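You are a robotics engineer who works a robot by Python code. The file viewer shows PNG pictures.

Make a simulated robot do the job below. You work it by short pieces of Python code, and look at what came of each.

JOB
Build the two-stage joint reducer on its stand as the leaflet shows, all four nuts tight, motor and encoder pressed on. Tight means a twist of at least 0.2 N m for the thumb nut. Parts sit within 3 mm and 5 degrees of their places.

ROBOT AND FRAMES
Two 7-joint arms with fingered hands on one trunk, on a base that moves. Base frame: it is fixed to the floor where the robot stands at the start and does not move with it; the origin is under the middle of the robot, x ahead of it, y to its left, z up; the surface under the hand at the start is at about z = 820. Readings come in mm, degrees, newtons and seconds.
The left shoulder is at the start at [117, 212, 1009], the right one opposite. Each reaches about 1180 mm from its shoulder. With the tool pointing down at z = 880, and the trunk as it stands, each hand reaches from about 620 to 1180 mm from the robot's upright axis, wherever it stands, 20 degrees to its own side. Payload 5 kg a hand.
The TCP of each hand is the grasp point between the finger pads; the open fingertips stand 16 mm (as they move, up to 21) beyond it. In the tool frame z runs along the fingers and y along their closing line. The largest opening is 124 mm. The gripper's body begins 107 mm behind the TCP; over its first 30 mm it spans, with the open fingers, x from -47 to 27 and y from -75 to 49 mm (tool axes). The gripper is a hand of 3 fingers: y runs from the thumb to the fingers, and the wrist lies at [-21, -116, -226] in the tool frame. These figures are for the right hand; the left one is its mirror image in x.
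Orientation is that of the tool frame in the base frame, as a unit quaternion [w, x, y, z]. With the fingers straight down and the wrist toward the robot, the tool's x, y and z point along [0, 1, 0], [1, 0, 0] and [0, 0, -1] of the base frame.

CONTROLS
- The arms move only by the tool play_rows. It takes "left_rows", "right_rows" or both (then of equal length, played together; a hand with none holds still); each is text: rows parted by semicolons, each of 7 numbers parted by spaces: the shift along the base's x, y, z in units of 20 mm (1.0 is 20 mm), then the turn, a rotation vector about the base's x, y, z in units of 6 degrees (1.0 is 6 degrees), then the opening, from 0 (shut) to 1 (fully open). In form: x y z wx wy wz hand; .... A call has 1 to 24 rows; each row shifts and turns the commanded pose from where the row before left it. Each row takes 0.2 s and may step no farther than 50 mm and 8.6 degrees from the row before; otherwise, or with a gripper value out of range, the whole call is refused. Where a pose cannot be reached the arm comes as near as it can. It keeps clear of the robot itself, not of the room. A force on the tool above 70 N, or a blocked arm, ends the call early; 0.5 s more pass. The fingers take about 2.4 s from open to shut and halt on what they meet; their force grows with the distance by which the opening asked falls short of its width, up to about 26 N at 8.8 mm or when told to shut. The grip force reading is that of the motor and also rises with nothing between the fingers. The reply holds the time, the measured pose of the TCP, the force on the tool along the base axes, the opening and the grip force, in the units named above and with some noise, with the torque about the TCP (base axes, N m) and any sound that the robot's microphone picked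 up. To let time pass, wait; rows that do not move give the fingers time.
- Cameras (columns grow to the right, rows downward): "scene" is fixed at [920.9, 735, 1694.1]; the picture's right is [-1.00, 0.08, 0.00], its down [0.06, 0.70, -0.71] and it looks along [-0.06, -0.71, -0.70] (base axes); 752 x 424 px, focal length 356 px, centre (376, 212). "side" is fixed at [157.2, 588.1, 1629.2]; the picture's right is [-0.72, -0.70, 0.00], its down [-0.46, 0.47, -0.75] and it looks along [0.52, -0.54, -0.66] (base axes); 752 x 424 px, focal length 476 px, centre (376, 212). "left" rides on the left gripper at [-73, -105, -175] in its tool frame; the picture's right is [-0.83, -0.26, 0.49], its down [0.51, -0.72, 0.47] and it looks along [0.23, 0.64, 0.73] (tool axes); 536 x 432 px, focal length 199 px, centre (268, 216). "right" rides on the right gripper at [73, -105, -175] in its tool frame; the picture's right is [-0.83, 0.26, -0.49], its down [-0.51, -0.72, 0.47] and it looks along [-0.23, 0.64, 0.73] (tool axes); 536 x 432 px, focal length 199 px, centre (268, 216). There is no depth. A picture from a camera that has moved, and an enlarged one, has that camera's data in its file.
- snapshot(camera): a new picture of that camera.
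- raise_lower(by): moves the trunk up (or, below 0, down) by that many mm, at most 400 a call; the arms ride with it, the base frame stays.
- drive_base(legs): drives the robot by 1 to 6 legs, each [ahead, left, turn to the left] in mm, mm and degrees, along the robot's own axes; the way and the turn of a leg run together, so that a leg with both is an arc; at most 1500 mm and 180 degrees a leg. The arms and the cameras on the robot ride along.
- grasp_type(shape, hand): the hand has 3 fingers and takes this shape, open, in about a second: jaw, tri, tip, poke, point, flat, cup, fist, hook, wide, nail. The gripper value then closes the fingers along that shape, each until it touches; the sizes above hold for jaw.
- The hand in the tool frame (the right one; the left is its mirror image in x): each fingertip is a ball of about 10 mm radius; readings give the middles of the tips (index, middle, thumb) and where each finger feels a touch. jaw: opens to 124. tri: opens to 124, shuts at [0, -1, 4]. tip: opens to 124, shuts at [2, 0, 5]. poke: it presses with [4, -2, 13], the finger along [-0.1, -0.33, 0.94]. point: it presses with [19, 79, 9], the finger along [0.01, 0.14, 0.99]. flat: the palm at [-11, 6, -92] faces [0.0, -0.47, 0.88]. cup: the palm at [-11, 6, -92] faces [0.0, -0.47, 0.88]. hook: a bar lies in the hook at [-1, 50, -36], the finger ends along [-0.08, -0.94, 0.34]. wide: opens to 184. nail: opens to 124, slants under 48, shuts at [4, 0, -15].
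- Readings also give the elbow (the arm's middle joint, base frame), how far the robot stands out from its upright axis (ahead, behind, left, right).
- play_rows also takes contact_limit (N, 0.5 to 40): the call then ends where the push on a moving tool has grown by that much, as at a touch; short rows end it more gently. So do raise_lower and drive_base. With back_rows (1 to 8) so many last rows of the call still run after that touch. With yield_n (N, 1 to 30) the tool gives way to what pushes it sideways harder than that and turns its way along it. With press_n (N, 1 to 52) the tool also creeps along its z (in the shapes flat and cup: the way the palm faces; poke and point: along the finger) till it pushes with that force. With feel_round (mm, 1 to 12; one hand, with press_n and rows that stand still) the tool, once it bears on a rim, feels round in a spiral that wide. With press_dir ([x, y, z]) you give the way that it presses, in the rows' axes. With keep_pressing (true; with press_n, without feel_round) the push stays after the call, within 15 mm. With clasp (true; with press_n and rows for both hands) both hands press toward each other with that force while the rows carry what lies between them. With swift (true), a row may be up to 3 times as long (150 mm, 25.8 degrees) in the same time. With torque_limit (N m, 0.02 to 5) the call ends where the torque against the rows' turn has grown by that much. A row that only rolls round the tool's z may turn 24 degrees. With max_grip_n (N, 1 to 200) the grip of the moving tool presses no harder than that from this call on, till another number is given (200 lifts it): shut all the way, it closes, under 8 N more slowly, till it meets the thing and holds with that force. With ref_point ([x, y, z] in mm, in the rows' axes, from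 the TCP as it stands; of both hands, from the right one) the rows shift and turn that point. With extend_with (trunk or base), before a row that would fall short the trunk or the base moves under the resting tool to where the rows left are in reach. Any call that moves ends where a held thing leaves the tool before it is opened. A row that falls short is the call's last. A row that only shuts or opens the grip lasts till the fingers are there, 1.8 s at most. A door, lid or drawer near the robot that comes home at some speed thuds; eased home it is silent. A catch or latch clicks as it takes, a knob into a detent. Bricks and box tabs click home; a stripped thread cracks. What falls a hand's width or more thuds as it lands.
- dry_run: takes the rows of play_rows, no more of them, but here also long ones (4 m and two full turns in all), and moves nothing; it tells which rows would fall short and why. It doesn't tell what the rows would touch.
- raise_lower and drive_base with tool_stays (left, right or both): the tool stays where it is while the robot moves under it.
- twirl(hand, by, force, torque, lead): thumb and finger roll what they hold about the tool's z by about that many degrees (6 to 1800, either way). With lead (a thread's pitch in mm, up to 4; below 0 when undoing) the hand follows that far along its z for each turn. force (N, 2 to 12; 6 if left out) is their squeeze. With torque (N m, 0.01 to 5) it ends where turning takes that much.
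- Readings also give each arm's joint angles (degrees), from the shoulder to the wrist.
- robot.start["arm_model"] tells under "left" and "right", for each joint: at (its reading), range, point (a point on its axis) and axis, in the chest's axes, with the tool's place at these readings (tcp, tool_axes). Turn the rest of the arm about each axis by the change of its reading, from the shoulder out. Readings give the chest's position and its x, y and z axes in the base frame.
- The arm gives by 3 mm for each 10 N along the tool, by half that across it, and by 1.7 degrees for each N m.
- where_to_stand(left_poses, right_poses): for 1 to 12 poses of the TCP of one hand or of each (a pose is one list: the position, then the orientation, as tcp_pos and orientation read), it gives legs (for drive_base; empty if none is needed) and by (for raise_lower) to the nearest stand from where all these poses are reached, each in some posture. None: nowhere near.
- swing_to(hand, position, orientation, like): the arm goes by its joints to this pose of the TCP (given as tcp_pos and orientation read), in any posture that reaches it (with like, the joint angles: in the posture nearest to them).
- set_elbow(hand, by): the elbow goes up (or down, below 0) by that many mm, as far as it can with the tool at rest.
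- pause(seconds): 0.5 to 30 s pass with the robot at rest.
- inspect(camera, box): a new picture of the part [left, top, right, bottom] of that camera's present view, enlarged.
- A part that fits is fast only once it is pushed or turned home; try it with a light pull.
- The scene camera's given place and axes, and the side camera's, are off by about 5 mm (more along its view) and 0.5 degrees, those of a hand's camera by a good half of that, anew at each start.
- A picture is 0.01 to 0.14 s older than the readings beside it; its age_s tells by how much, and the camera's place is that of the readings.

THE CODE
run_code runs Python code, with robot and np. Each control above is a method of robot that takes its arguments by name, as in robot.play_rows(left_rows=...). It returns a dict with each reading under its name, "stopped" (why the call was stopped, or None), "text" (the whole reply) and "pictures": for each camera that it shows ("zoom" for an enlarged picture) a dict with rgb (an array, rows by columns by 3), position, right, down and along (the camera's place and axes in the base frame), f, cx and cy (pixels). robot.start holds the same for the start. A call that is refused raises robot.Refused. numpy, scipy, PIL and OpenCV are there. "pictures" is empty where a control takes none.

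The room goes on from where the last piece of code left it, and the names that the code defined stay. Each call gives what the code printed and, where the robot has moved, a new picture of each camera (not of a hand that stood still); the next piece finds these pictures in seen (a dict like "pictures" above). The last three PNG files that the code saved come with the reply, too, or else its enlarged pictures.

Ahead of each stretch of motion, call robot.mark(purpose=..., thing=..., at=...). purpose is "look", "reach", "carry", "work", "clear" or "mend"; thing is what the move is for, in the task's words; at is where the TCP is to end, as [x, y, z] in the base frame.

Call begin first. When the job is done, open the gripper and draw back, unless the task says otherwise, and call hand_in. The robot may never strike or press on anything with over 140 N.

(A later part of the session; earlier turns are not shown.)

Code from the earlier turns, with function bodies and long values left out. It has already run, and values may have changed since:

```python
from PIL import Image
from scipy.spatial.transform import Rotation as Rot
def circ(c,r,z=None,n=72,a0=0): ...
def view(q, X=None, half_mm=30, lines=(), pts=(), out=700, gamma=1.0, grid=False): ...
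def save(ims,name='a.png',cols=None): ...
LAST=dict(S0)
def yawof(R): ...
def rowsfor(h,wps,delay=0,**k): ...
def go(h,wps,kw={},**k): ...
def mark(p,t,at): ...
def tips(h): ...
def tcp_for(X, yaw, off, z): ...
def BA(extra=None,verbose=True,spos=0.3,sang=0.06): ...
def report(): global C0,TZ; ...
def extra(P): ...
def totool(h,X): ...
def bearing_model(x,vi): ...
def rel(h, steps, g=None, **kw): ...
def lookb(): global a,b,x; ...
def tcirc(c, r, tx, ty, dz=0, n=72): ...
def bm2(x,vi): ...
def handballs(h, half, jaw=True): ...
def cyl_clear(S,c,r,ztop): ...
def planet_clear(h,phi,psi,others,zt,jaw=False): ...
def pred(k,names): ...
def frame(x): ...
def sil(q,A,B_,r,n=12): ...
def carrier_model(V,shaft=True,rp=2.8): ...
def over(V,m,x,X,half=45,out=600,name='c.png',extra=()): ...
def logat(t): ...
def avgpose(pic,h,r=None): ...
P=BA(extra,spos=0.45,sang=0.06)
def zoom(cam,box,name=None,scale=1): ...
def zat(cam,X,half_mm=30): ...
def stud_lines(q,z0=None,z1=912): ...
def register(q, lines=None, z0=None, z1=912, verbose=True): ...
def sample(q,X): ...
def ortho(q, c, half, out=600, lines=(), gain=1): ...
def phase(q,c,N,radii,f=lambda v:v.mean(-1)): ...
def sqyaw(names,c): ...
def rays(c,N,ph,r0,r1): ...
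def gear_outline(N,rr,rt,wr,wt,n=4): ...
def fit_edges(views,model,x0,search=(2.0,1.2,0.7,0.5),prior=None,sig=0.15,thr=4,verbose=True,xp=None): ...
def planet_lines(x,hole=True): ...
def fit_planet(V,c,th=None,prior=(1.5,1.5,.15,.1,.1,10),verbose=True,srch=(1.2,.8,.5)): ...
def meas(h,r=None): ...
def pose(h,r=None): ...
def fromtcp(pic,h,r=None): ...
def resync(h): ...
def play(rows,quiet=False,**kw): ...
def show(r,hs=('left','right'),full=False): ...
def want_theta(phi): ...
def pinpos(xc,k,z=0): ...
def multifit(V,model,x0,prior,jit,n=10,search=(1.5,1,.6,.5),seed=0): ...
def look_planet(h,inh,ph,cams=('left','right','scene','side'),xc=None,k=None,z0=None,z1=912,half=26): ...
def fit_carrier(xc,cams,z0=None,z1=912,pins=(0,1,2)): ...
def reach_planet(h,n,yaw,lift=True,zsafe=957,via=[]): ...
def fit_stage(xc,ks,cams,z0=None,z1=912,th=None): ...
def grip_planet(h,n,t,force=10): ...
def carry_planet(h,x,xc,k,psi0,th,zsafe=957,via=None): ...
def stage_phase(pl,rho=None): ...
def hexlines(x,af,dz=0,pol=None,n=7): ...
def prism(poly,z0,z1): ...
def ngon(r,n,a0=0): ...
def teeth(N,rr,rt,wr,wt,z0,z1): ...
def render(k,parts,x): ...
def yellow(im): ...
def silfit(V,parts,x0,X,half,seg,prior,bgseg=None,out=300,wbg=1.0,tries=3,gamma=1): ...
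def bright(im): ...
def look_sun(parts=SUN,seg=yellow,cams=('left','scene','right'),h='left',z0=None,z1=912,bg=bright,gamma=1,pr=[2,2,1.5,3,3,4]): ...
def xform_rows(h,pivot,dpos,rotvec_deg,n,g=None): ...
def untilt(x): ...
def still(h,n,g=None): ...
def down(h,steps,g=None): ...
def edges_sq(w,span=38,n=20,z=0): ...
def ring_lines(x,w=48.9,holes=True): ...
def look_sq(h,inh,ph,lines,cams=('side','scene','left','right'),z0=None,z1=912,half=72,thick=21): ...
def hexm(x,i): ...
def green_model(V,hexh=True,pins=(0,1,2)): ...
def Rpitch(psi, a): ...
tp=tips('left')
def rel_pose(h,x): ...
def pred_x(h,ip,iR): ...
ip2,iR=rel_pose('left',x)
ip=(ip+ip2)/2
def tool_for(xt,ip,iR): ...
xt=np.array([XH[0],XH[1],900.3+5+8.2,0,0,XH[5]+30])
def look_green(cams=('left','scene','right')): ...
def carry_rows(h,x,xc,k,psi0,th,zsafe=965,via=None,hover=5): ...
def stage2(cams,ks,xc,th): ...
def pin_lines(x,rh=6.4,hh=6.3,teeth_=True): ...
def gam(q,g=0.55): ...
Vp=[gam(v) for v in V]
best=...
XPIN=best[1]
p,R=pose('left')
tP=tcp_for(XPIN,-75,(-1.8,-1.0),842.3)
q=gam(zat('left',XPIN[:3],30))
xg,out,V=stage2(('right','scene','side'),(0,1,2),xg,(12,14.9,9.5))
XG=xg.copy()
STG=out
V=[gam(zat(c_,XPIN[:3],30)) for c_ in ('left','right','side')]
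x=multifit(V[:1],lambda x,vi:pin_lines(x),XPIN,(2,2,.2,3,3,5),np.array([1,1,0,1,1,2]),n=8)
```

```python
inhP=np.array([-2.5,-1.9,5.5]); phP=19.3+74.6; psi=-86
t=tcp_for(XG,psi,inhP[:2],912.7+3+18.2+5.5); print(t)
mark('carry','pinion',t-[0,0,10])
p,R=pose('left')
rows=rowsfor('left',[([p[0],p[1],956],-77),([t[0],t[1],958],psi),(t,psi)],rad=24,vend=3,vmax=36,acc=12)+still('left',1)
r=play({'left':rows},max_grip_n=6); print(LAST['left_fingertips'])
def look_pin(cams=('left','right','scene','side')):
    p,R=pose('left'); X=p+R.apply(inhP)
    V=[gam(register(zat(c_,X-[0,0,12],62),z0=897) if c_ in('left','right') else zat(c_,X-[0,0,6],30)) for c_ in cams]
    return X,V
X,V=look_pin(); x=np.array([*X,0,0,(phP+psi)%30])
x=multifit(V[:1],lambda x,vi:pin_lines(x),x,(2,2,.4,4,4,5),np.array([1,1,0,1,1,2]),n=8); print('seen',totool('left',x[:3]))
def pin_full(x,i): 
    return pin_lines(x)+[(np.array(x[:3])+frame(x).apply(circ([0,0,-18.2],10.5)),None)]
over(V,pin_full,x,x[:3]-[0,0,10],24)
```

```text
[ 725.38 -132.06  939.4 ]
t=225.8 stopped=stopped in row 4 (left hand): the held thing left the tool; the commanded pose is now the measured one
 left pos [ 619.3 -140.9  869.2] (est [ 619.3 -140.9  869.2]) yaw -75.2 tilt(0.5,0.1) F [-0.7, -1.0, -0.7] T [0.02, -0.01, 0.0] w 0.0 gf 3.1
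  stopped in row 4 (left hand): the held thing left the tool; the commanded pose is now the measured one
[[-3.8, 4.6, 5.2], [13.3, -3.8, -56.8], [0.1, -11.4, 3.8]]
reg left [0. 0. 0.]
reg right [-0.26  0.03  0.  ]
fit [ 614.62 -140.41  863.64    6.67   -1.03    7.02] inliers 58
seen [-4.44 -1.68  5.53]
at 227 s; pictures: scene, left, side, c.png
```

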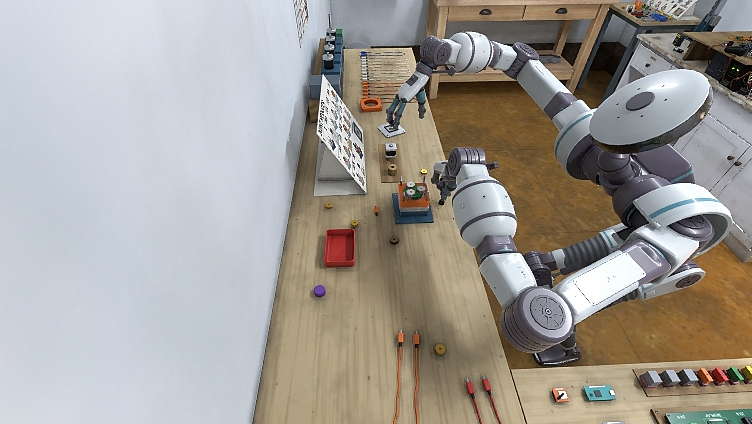

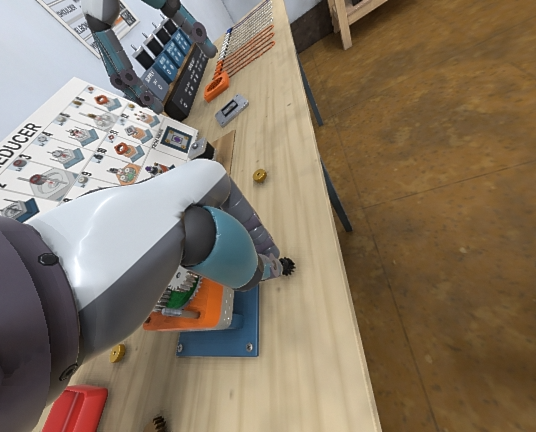

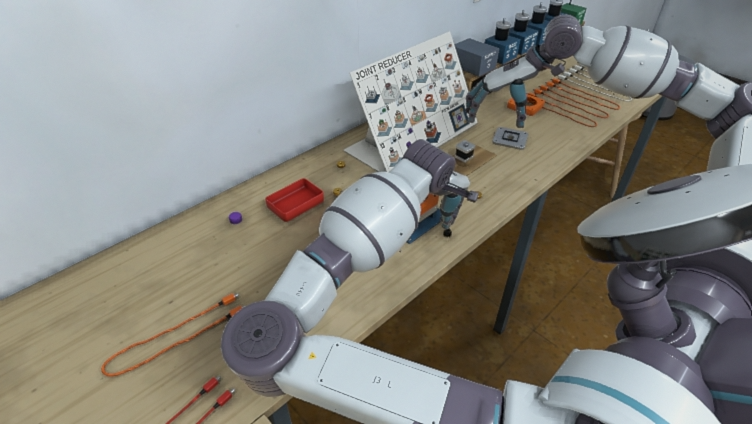

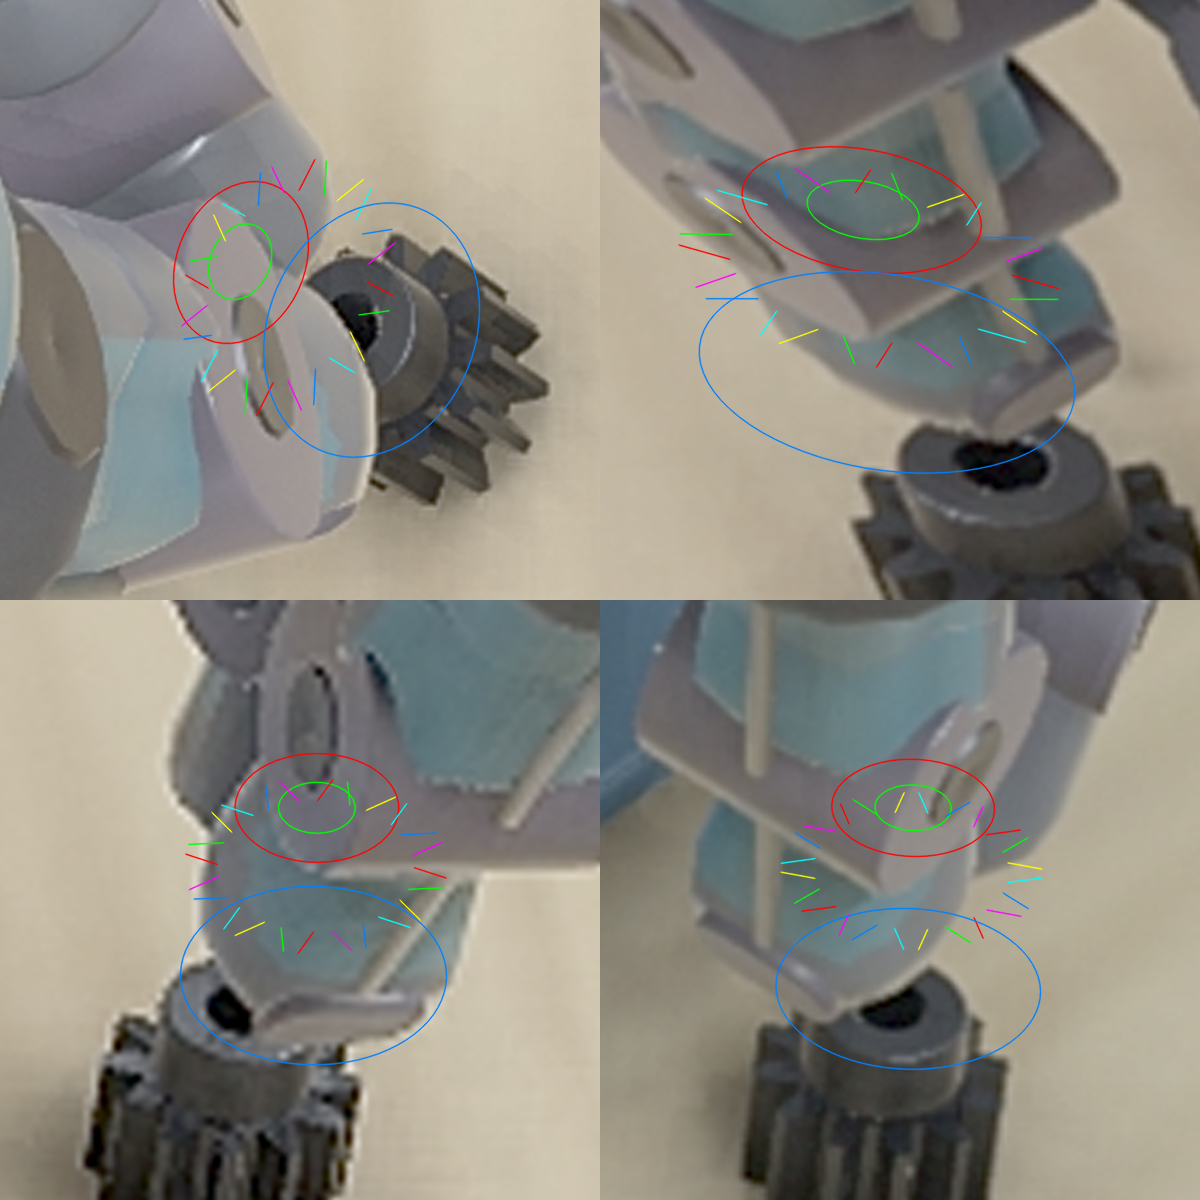

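```python
V=[gam(zat(c_,XPIN[:3],30)) for c_ in ('left','right','scene','side')]
x=multifit(V,lambda x,vi:pin_lines(x),XPIN,(2,2,.2,.5,.5,8),np.array([1,1,0,0,0,3]),n=12); print(x-XPIN,'seen',totool('left',x[:3]))
over(V,lambda x,vi:pin_lines(x),x,x[:3]-[0,0,6],22); XPIN2=x
```

```text
fit [ 617.41 -140.49  838.39   -1.05   -0.15   24.1 ] inliers 224
[ 0.44 -0.14 -0.1  -0.92 -0.76  3.72] seen [-1.97 -0.92 30.8 ]
at 228 s; pictures: c.png
```

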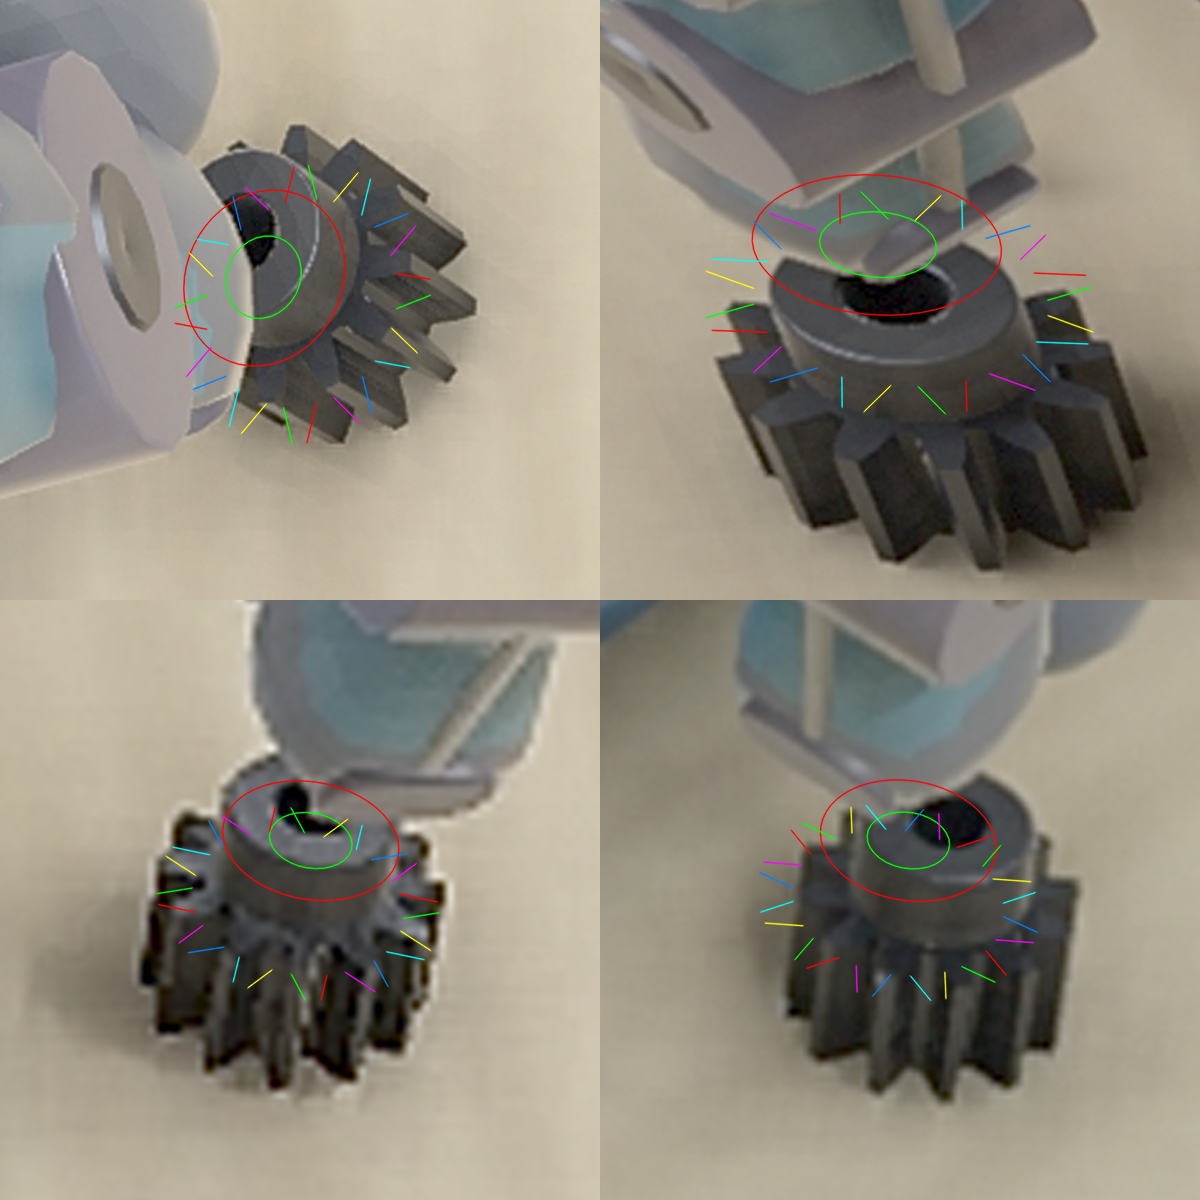

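```python
best=None
for th in (5,15,25):
    x=multifit(V,lambda x,vi:pin_lines(x),[617.3,-144.3,838.4,0,0,th],(2,2,.2,.5,.5,8),np.array([.7,.7,0,0,0,3]),n=5)
    if best is None or fit_edges.inl>best[0]: best=(fit_edges.inl,x)
x=best[1]; print(x-XPIN,'seen',totool('left',x[:3]))
over(V,lambda x,vi:pin_lines(x),x,x[:3]-[0,0,6],22); XPIN2=x
```

```text
fit [ 616.22 -144.77  838.11    1.64    1.81    4.12] inliers 230
fit [ 616.51 -144.48  837.57   -0.44   -0.96   18.51] inliers 298
fit [ 616.3  -144.44  837.99   -0.45   -1.13   21.79] inliers 286
[-0.67 -4.09 -0.5  -0.32 -1.73  1.41] seen [-4.06  2.62 31.18]
at 228 s; pictures: c.png
```

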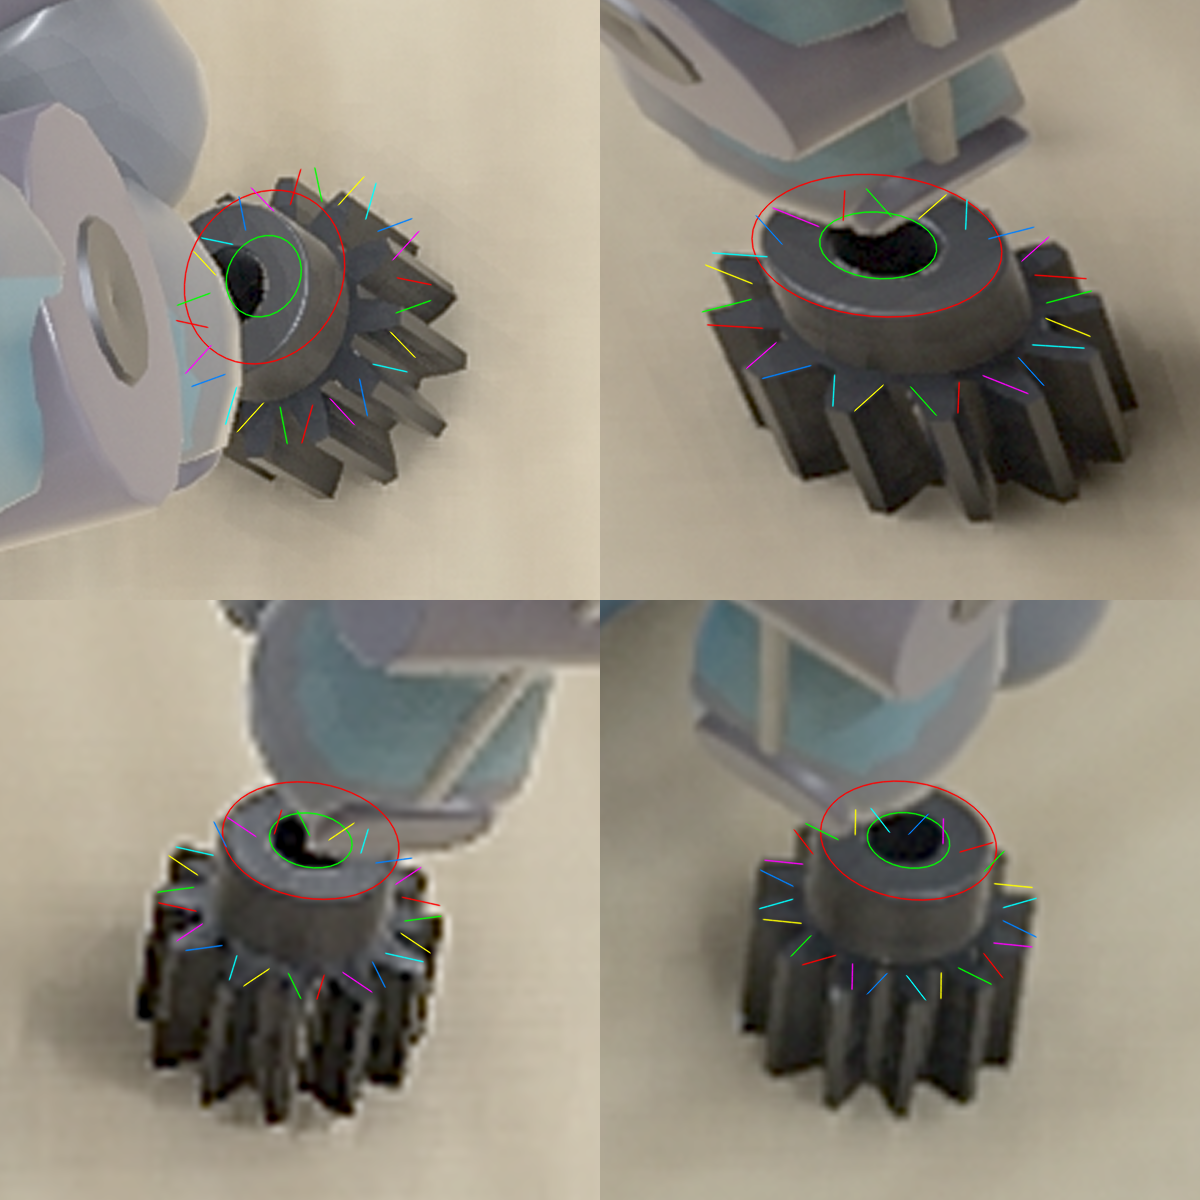

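```python
XPIN=np.array([616.9,-144.0,838.4,0,0,19.])
tP=tcp_for(XPIN,-75,(-2.4,-1.3),836.0)
mark('mend','pinion',tP)
p,R=pose('left')
d=tP+[0,0,2]-p
r=rel('left',[(d[0]*.4,d[1]*.4,-3,0,0.1),(d[0]*.4,d[1]*.4,-5,0,0.19),(d[0]*.2,d[1]*.2,-6,0,0.27),(0,0,-7,0,0.27),(0,0,-7,0,0.27),(0,0,d[2]+28,0,0.27)])
q=gam(zat('left',XPIN[:3],30))
x=multifit([q],lambda x,vi:pin_lines(x),XPIN,(2,2,.2,1,1,3),np.array([1,1,0,0,0,2]),n=10); print('seen',totool('left',x[:3]),'BA',totool('left',XPIN[:3]))
over([q],lambda x,vi:pin_lines(x),x,x[:3],28)
```

```text
t=229.3 stopped=None
 left pos [ 619.1 -145.2  838.4] (est [ 619.4  -144.83  838.14]) yaw -75.3 tilt(0.3,0.0) F [-0.6, 0.9, 0.5] T [-0.02, -0.01, 0.01] w 29.4 gf 0.2
fit [ 618.05 -144.29  838.53    0.66   -1.51   17.88] inliers 135
seen [-1.16 -0.87 -0.4 ] BA [-2.2  -1.44 -0.28]
at 229 s; pictures: scene, left, side, c.png
```

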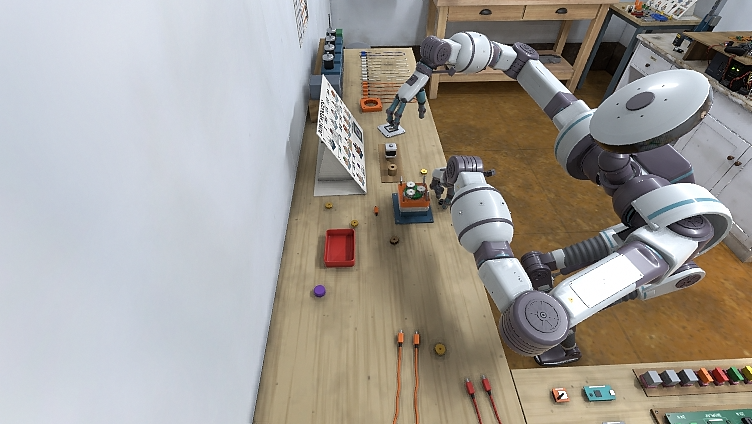

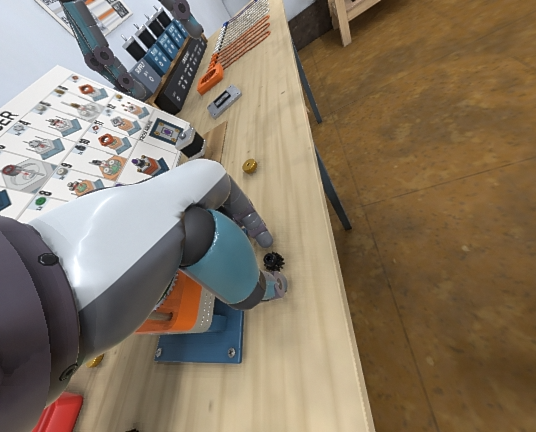

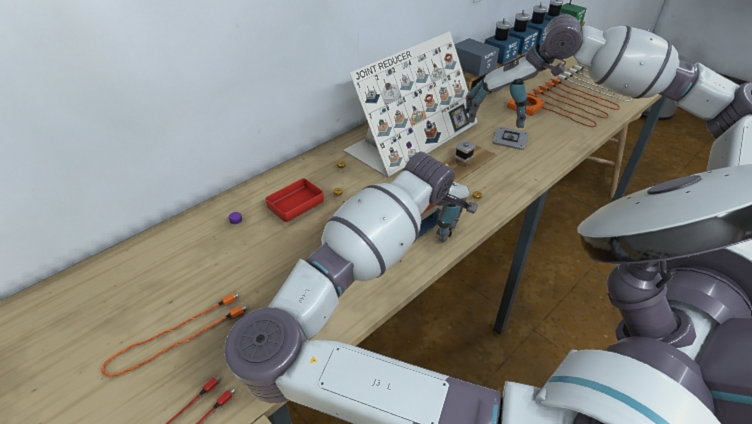

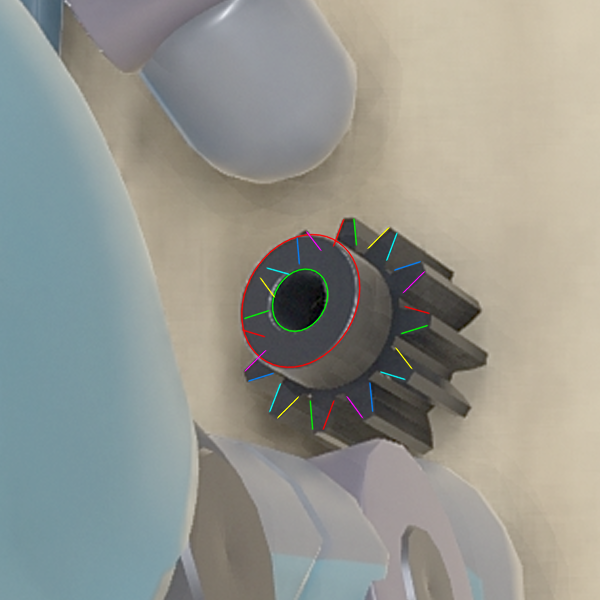

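```python
r=rel('left',[(0.3,0.2,-1.5,0,0.23),(0.1,0.1,-0.7,0,0.20),(0,0,0,0,0),(0,0,0,0,0)],max_grip_n=9)
print(LAST['left_fingertips'])
r=rel('left',[(0,0,2),(0,0,4),(0,0,4)])
print(LAST['left_fingertips'])
p,R=pose('left'); X=p+R.apply([-2,-1.5,-2])
V=[gam(zat(c_,X,30)) for c_ in ('left','right','scene','side')]
x=multifit(V[:1],lambda x,vi:pin_lines(x),[*X,0,0,18],(2,2,.4,4,4,5),np.array([1,1,0,1,1,2]),n=10); print('seen',totool('left',x[:3]))
over(V,pin_full,x,x[:3]-[0,0,8],24)
```

```text
t=230.6 stopped=None
 left pos [ 616.8 -144.6  835.2] (est [ 618.75 -144.56  835.68]) yaw -75.3 tilt(0.3,0.0) F [-0.8, -0.7, 1.2] T [-0.04, 0.0, 0.01] w 22.3 gf 9.4
  left_mean force: [0.23, -0.44, 0.9]
  left_touch: [[-1.8, 10.2, 4.9], None, [-2.0, -8.1, 4.3]]
[[-2.8, 15.7, 3.9], [11.9, -5.0, -66.5], [0.1, -16.9, 1.9]]
t=231.7 stopped=None
 left pos [ 618.2 -144.2  845.5] (est [ 618.56 -144.43  845.62]) yaw -75.1 tilt(0.4,-0.1) F [-0.5, -0.2, 0.2] T [-0.03, -0.02, -0.01] w 19.4 gf 9.7
  left_touch: [[-2.2, 8.9, 5.4], None, [-1.8, -7.8, 4.9]]
[[-2.8, 15.7, 3.9], [12.2, -3.1, -71.3], [-1.1, -15.4, 1.9]]
fit [ 616.59 -143.28  847.31    4.09    5.49   18.94] inliers 107
seen [-1.6  -1.61 -1.7 ]
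at 232 s; pictures: scene, left, side, c.png
```

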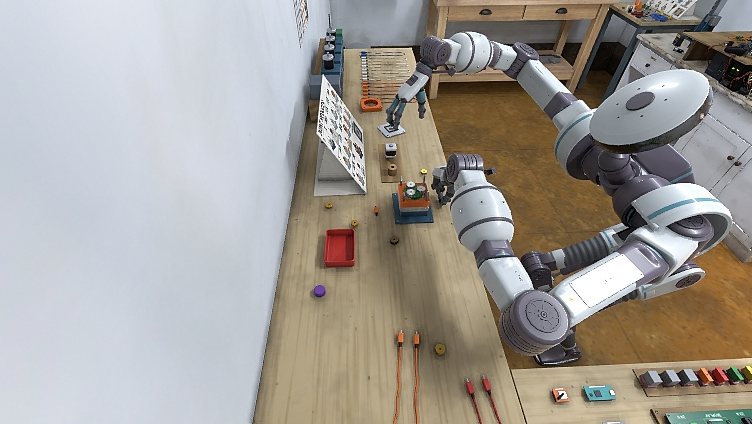

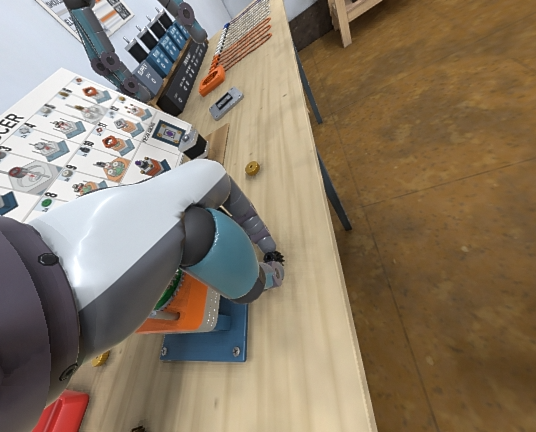

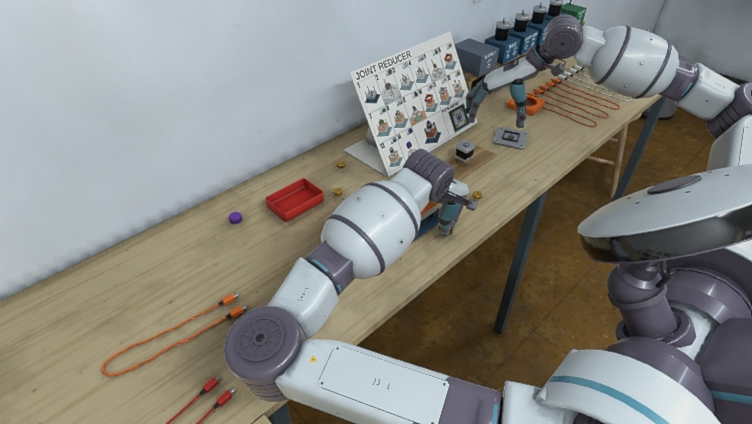

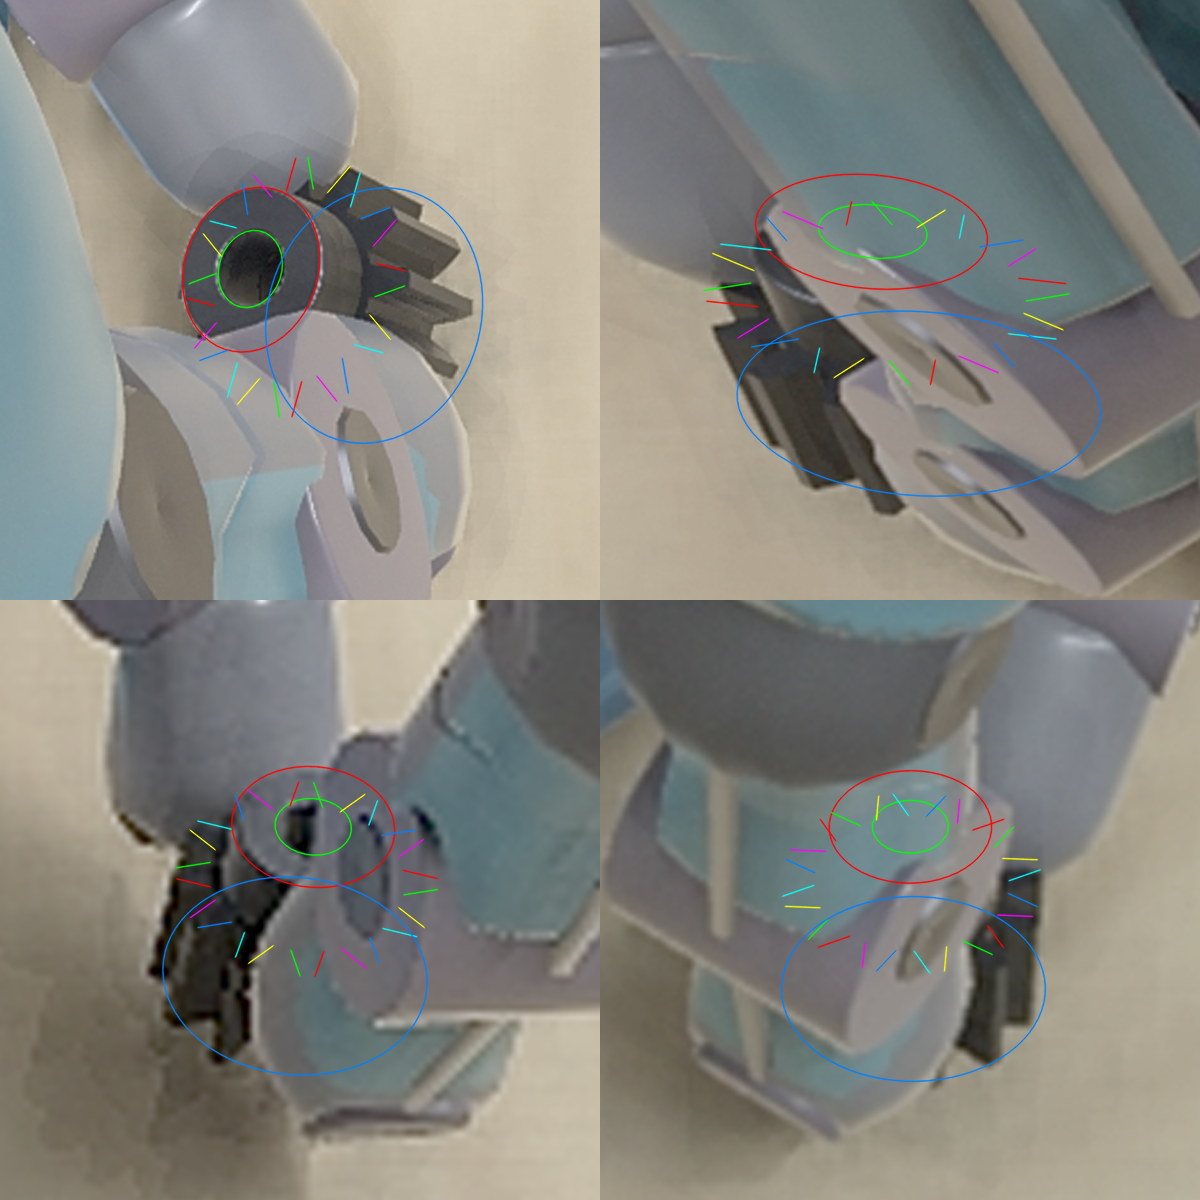

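```python
def pin_lines2(x,q):
    R=frame(x); c=np.array(x[:3]); L=pin_lines(x,hh=6.1)[:2]; to=R.inv().apply(q['position']-c); to=to[:2]/np.linalg.norm(to[:2])
    for k in range(12):
        Q=Rot.from_euler('z',30*k,degrees=True); n=Q.apply([1,0,0])[:2]
        if n@to>-0.35:
            for s in(1,-1):
                L.append((c+R.apply(Q.apply(np.array([[7.6+2.7*u,s*(1.3-0.72*u),-6.1] for u in np.linspace(0,1,5)]))),None))
        if n@to>-0.1:
            for s in(1,-1):
                L.append((c+R.apply(Q.apply(np.array([[10.45,s*0.55,-6.6-11*u] for u in np.linspace(0,1,12)]))),None))
            L.append((c+R.apply(Q.apply(np.array([[10.45,u,-18.1] for u in np.linspace(-.5,.5,3)]))),None))
    return L
x=multifit(V[:1],lambda x,vi:pin_lines2(x,V[vi]),x,(2,2,.4,4,4,5),np.array([.3,.3,0,2,2,1]),n=6)
ip,iR=rel_pose('left',x); ip=totool('left',x[:3]); print(ip,x)
xt=np.array([XG[0],XG[1],912.7+3.5+18.1,0,0,8.0]); tp,tR_=tool_for(xt,ip,iR); print(tp,yawof(tR_),np.degrees(tR_.apply([0,0,1])[:2]))
over(V,lambda x,i:pin_lines2(x,V[i]),x,x[:3]-[0,0,8],24)
```

```text
Traceback (most recent call last):
  File "code117", line 13, in <module>
    x=multifit(V[:1],lambda x,vi:pin_lines2(x,V[vi]),x,(2,2,.4,4,4,5),np.array([.3,.3,0,2,2,1]),n=6)
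  File "code50", line 6, in multifit
    x=fit_edges(V,model,xs,search=search,prior=prior,verbose=False,xp=x0)
  File "code46", line 47, in fit_edges
    sol=least_squares(res,x,max_nfev=25); x=sol.x
  File "code46", line 43, in res
    e=(((proj(views[vi],np.vstack([L for L,w in model(y,vi)]))-tg)*n).sum(1)/pxmm/sig*wt)[ok]
         ~~~~~~~~~~~~~~~~~~~~~~~~~~~~~~~~~~~~~~~~~~~~~~~~~~~~~^~~
ValueError: operands could not be broadcast together with shapes (341,2) (324,2)
at 232 s; pictures: none, as the robot has not moved
```

```python
def pin_model(V,x0):
    tos=[]
    for q in V:
        to=frame(x0).inv().apply(q['position']-np.array(x0[:3])); tos.append(to[:2]/np.linalg.norm(to[:2]))
    loc=[]
    for to in tos:
        L=[circ([0,0,0],6.4,n=50),circ([0,0,0],3.0,n=30)]
        for k in range(12):
            Q=Rot.from_euler('z',30*k,degrees=True); n=Q.apply([1,0,0])[:2]
            if n@to>-0.35:
                for s in(1,-1): L.append(Q.apply(np.array([[7.6+2.7*u,s*(1.3-0.72*u),-6.1] for u in np.linspace(0,1,5)])))
            if n@to>-0.1:
                for s in(1,-1): L.append(Q.apply(np.array([[10.45,s*0.55,-6.6-11*u] for u in np.linspace(0,1,12)])))
                L.append(Q.apply(np.array([[10.45,u,-18.1] for u in np.linspace(-.5,.5,3)])))
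        loc.append(L)
    def m(x,vi):
        R=frame(x); c=np.array(x[:3]); return [(c+R.apply(l),None) for l in loc[vi]]
    return m
m_=pin_model(V,x)
x=multifit(V[:1],m_,x,(2,2,.4,4,4,5),np.array([.3,.3,0,2,2,1]),n=8,search=(1,.6,.4,.3))
ip,iR=rel_pose('left',x); ip=totool('left',x[:3]); print(ip,x)
xt=np.array([XG[0],XG[1],912.7+3.5+18.1,0,0,8.0]); tp,tR_=tool_for(xt,ip,iR); print(tp,yawof(tR_),np.degrees(tR_.apply([0,0,1])[:2]))
over(V,m_,x,x[:3]-[0,0,8],22)
```

```text
fit [ 616.76 -143.5   846.94    3.17    3.6    20.43] inliers 189
[-1.49 -1.36 -1.33] [ 616.76 -143.5   846.94    3.17    3.6    20.43]
[ 724.4  -131.57  933.03] -87.41733000087504 [4.2  2.68]
at 232 s; pictures: c.png
```

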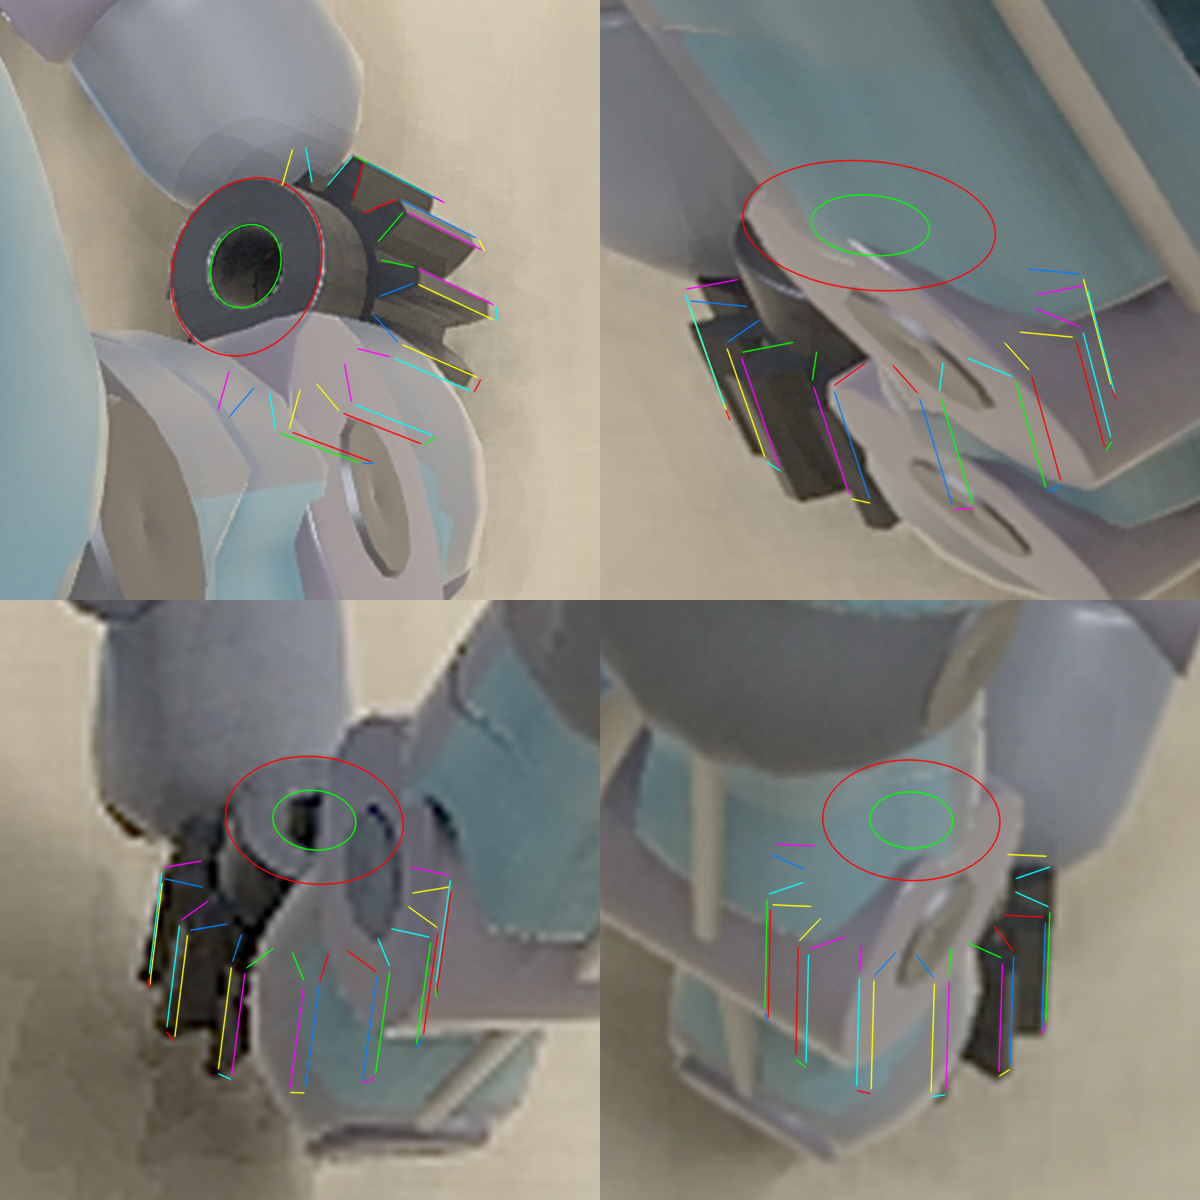

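```python
xt=np.array([XG[0],XG[1],912.7+3.5+18.1,0.9,0.6,8.0]); xt[:2]+=18*np.sin(np.radians(xt[3:5])); tp,tR_=tool_for(xt,ip,iR)
mark('carry','pinion',tp-[0,0,4])
p,R=pose('left')
rows=rowsfor('left',[([p[0],p[1],952],-77),([tp[0],tp[1],955],tR_),(tp,tR_)],rad=24,vend=3,vmax=32,acc=9)+still('left',1)
r=play({'left':rows}); print(LAST['left_fingertips'])
def look_pin(cams=('left','right','scene','side'),fitc=None):
    x0=pred_x('left',ip,iR)
    V=[gam(register(zat(c_,x0[:3]-[0,0,12],62),z0=897) if c_ in('left','right') else zat(c_,x0[:3]-[0,0,6],30)) for c_ in cams]
    m_=pin_model(V,x0)
    x1=multifit(V[:1],m_,x0,(2,2,.4,3,3,4),np.array([.7,.7,0,1,1,1]),n=6,search=(1.2,.7,.4,.3))
    x=multifit(V,m_,x1,(2,2,1,3,3,4),np.array([.3,.3,.4,1,1,1]),n=6,search=(1,.6,.4,.3))
    bot=x[:3]+frame(x).apply([0,0,-18]); print('bottom',bot,'to centre',XG[:2]-bot[:2],'top to centre',XG[:2]-x[:2],'in hand',totool('left',x[:3]))
    over(V,lambda x,i:m_(x,i)+sum([planet_lines(o)[:1] for o in STG],[]),x,x[:3]-[0,0,12],26); return x,V,bot
x,V,bot=look_pin()
```

```text
t=234.3 stopped=None
 left pos [ 726.  -130.6  933.2] (est [ 725.13 -131.11  933.08]) yaw -87.5 tilt(3.5,2.1) F [0.2, 0.4, -0.5] T [0.0, 0.01, 0.0] w 19.8 gf 9.0
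  left_touch: [[-2.0, 8.1, 4.9], None, [-1.5, -8.1, 4.8]]
[[-2.8, 15.7, 3.9], [12.2, -3.1, -71.3], [-1.1, -15.4, 1.9]]
reg left [-1.29 -0.46  0.  ]
reg right [0.18 0.36 0.  ]
fit [ 723.09 -129.52  934.2     3.55    2.1     5.21] inliers 171
fit [ 723.29 -129.63  934.03    3.1     3.11    4.38] inliers 540
bottom [ 722.32 -130.61  916.08] to centre [0.44 0.27] top to centre [-0.53 -0.71] in hand [-1.72 -1.6  -1.  ]
at 234 s; pictures: scene, left, side, c.png
```

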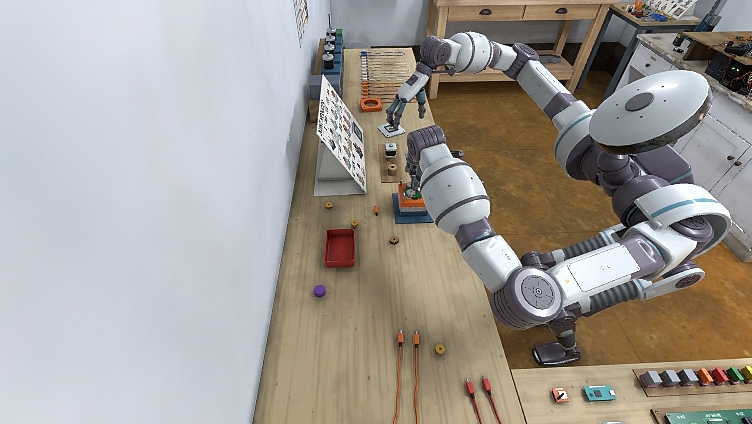

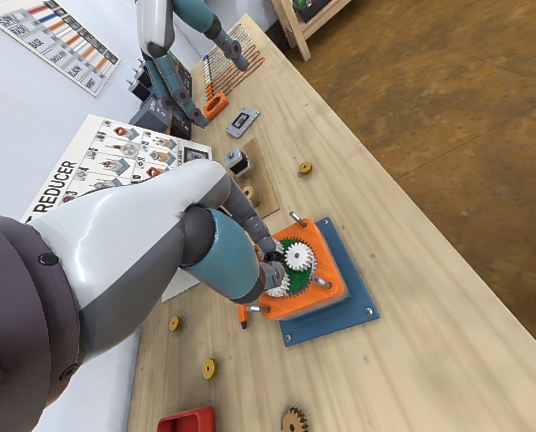

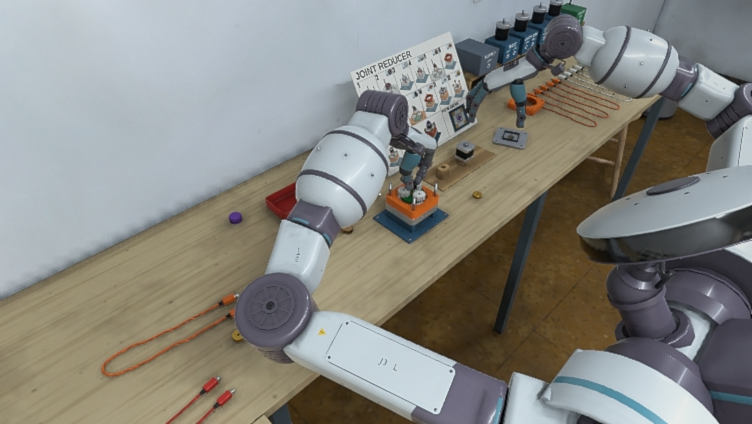

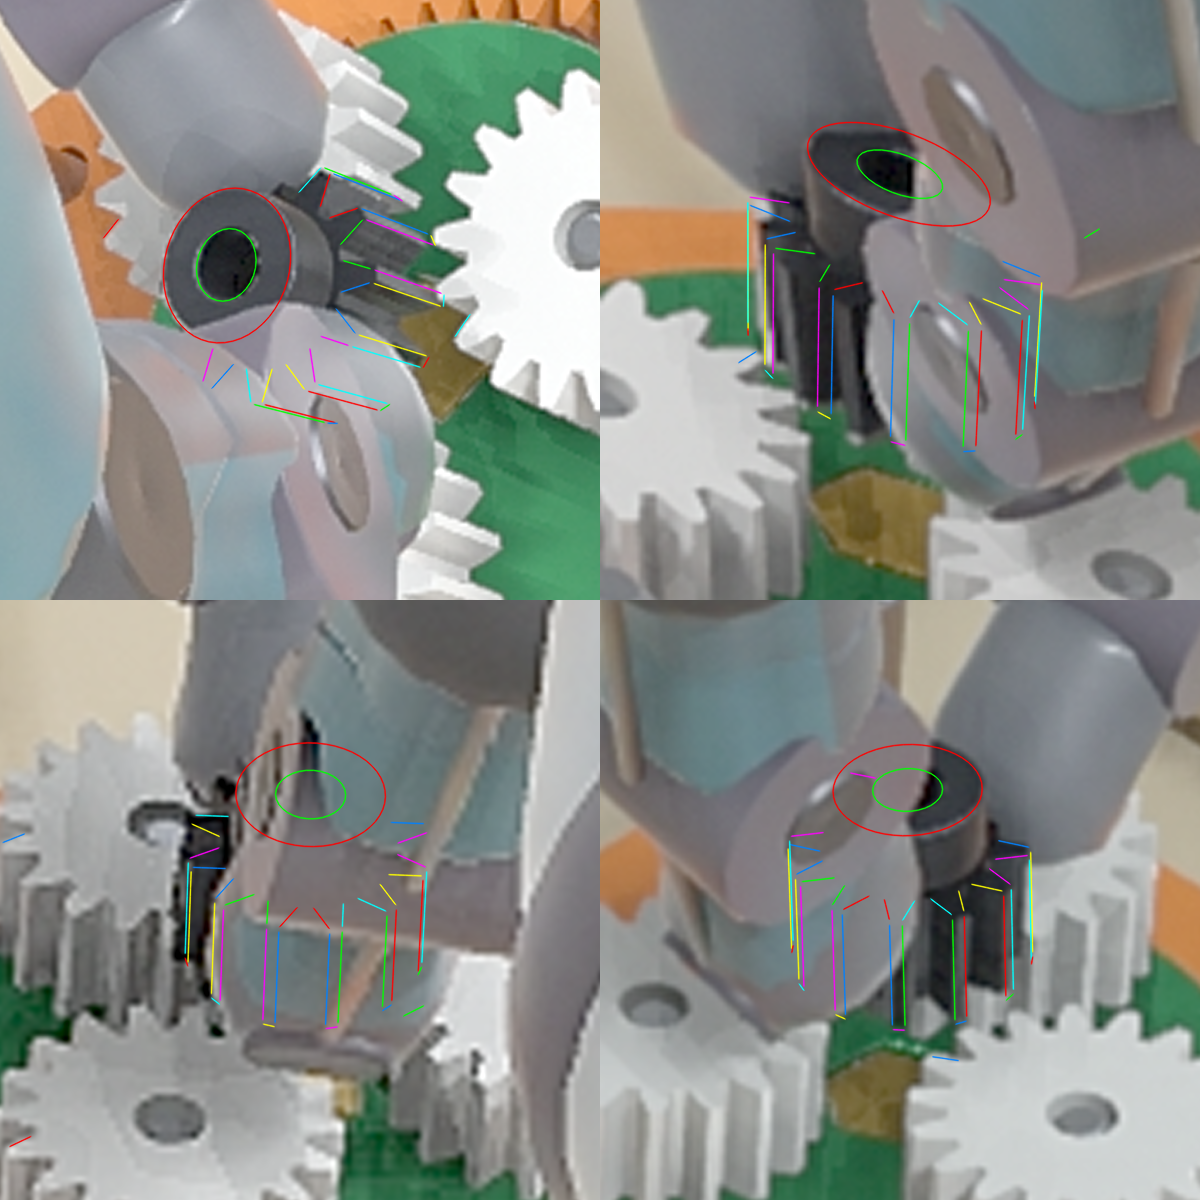

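```python
PIN=teeth(12,7.1,10.5,1.45,0.55,-18.0,-6.1)+[prism(ngon(7.1,24),-18.0,-6.1),prism(ngon(6.5,24),-6.1,0)]
def dark(im): return im.astype(float).mean(-1)<72
ims=[view(k,x[:3]-[0,0,10],20,out=450)[0] for k in V]
save(ims+[(np.repeat(dark(i)[...,None],3,2)*255).astype(np.uint8) for i in ims],'a.png',4)
xs=silfit(V[1:],PIN,[*x[:3],1,2,6],x[:3]-[0,0,10],20,dark,[1.5,1.5,1,4,4,4],lambda im: im.astype(float).mean(-1)>150)
print(xs[:3]+frame(xs).apply([0,0,-18]))
```

```text
silhouette fit [ 723.27 -129.72  933.67   -2.11    5.38    8.65] cost 256.1
[ 723.93 -131.41  915.77]
at 234 s; pictures: a.png, c.png
```

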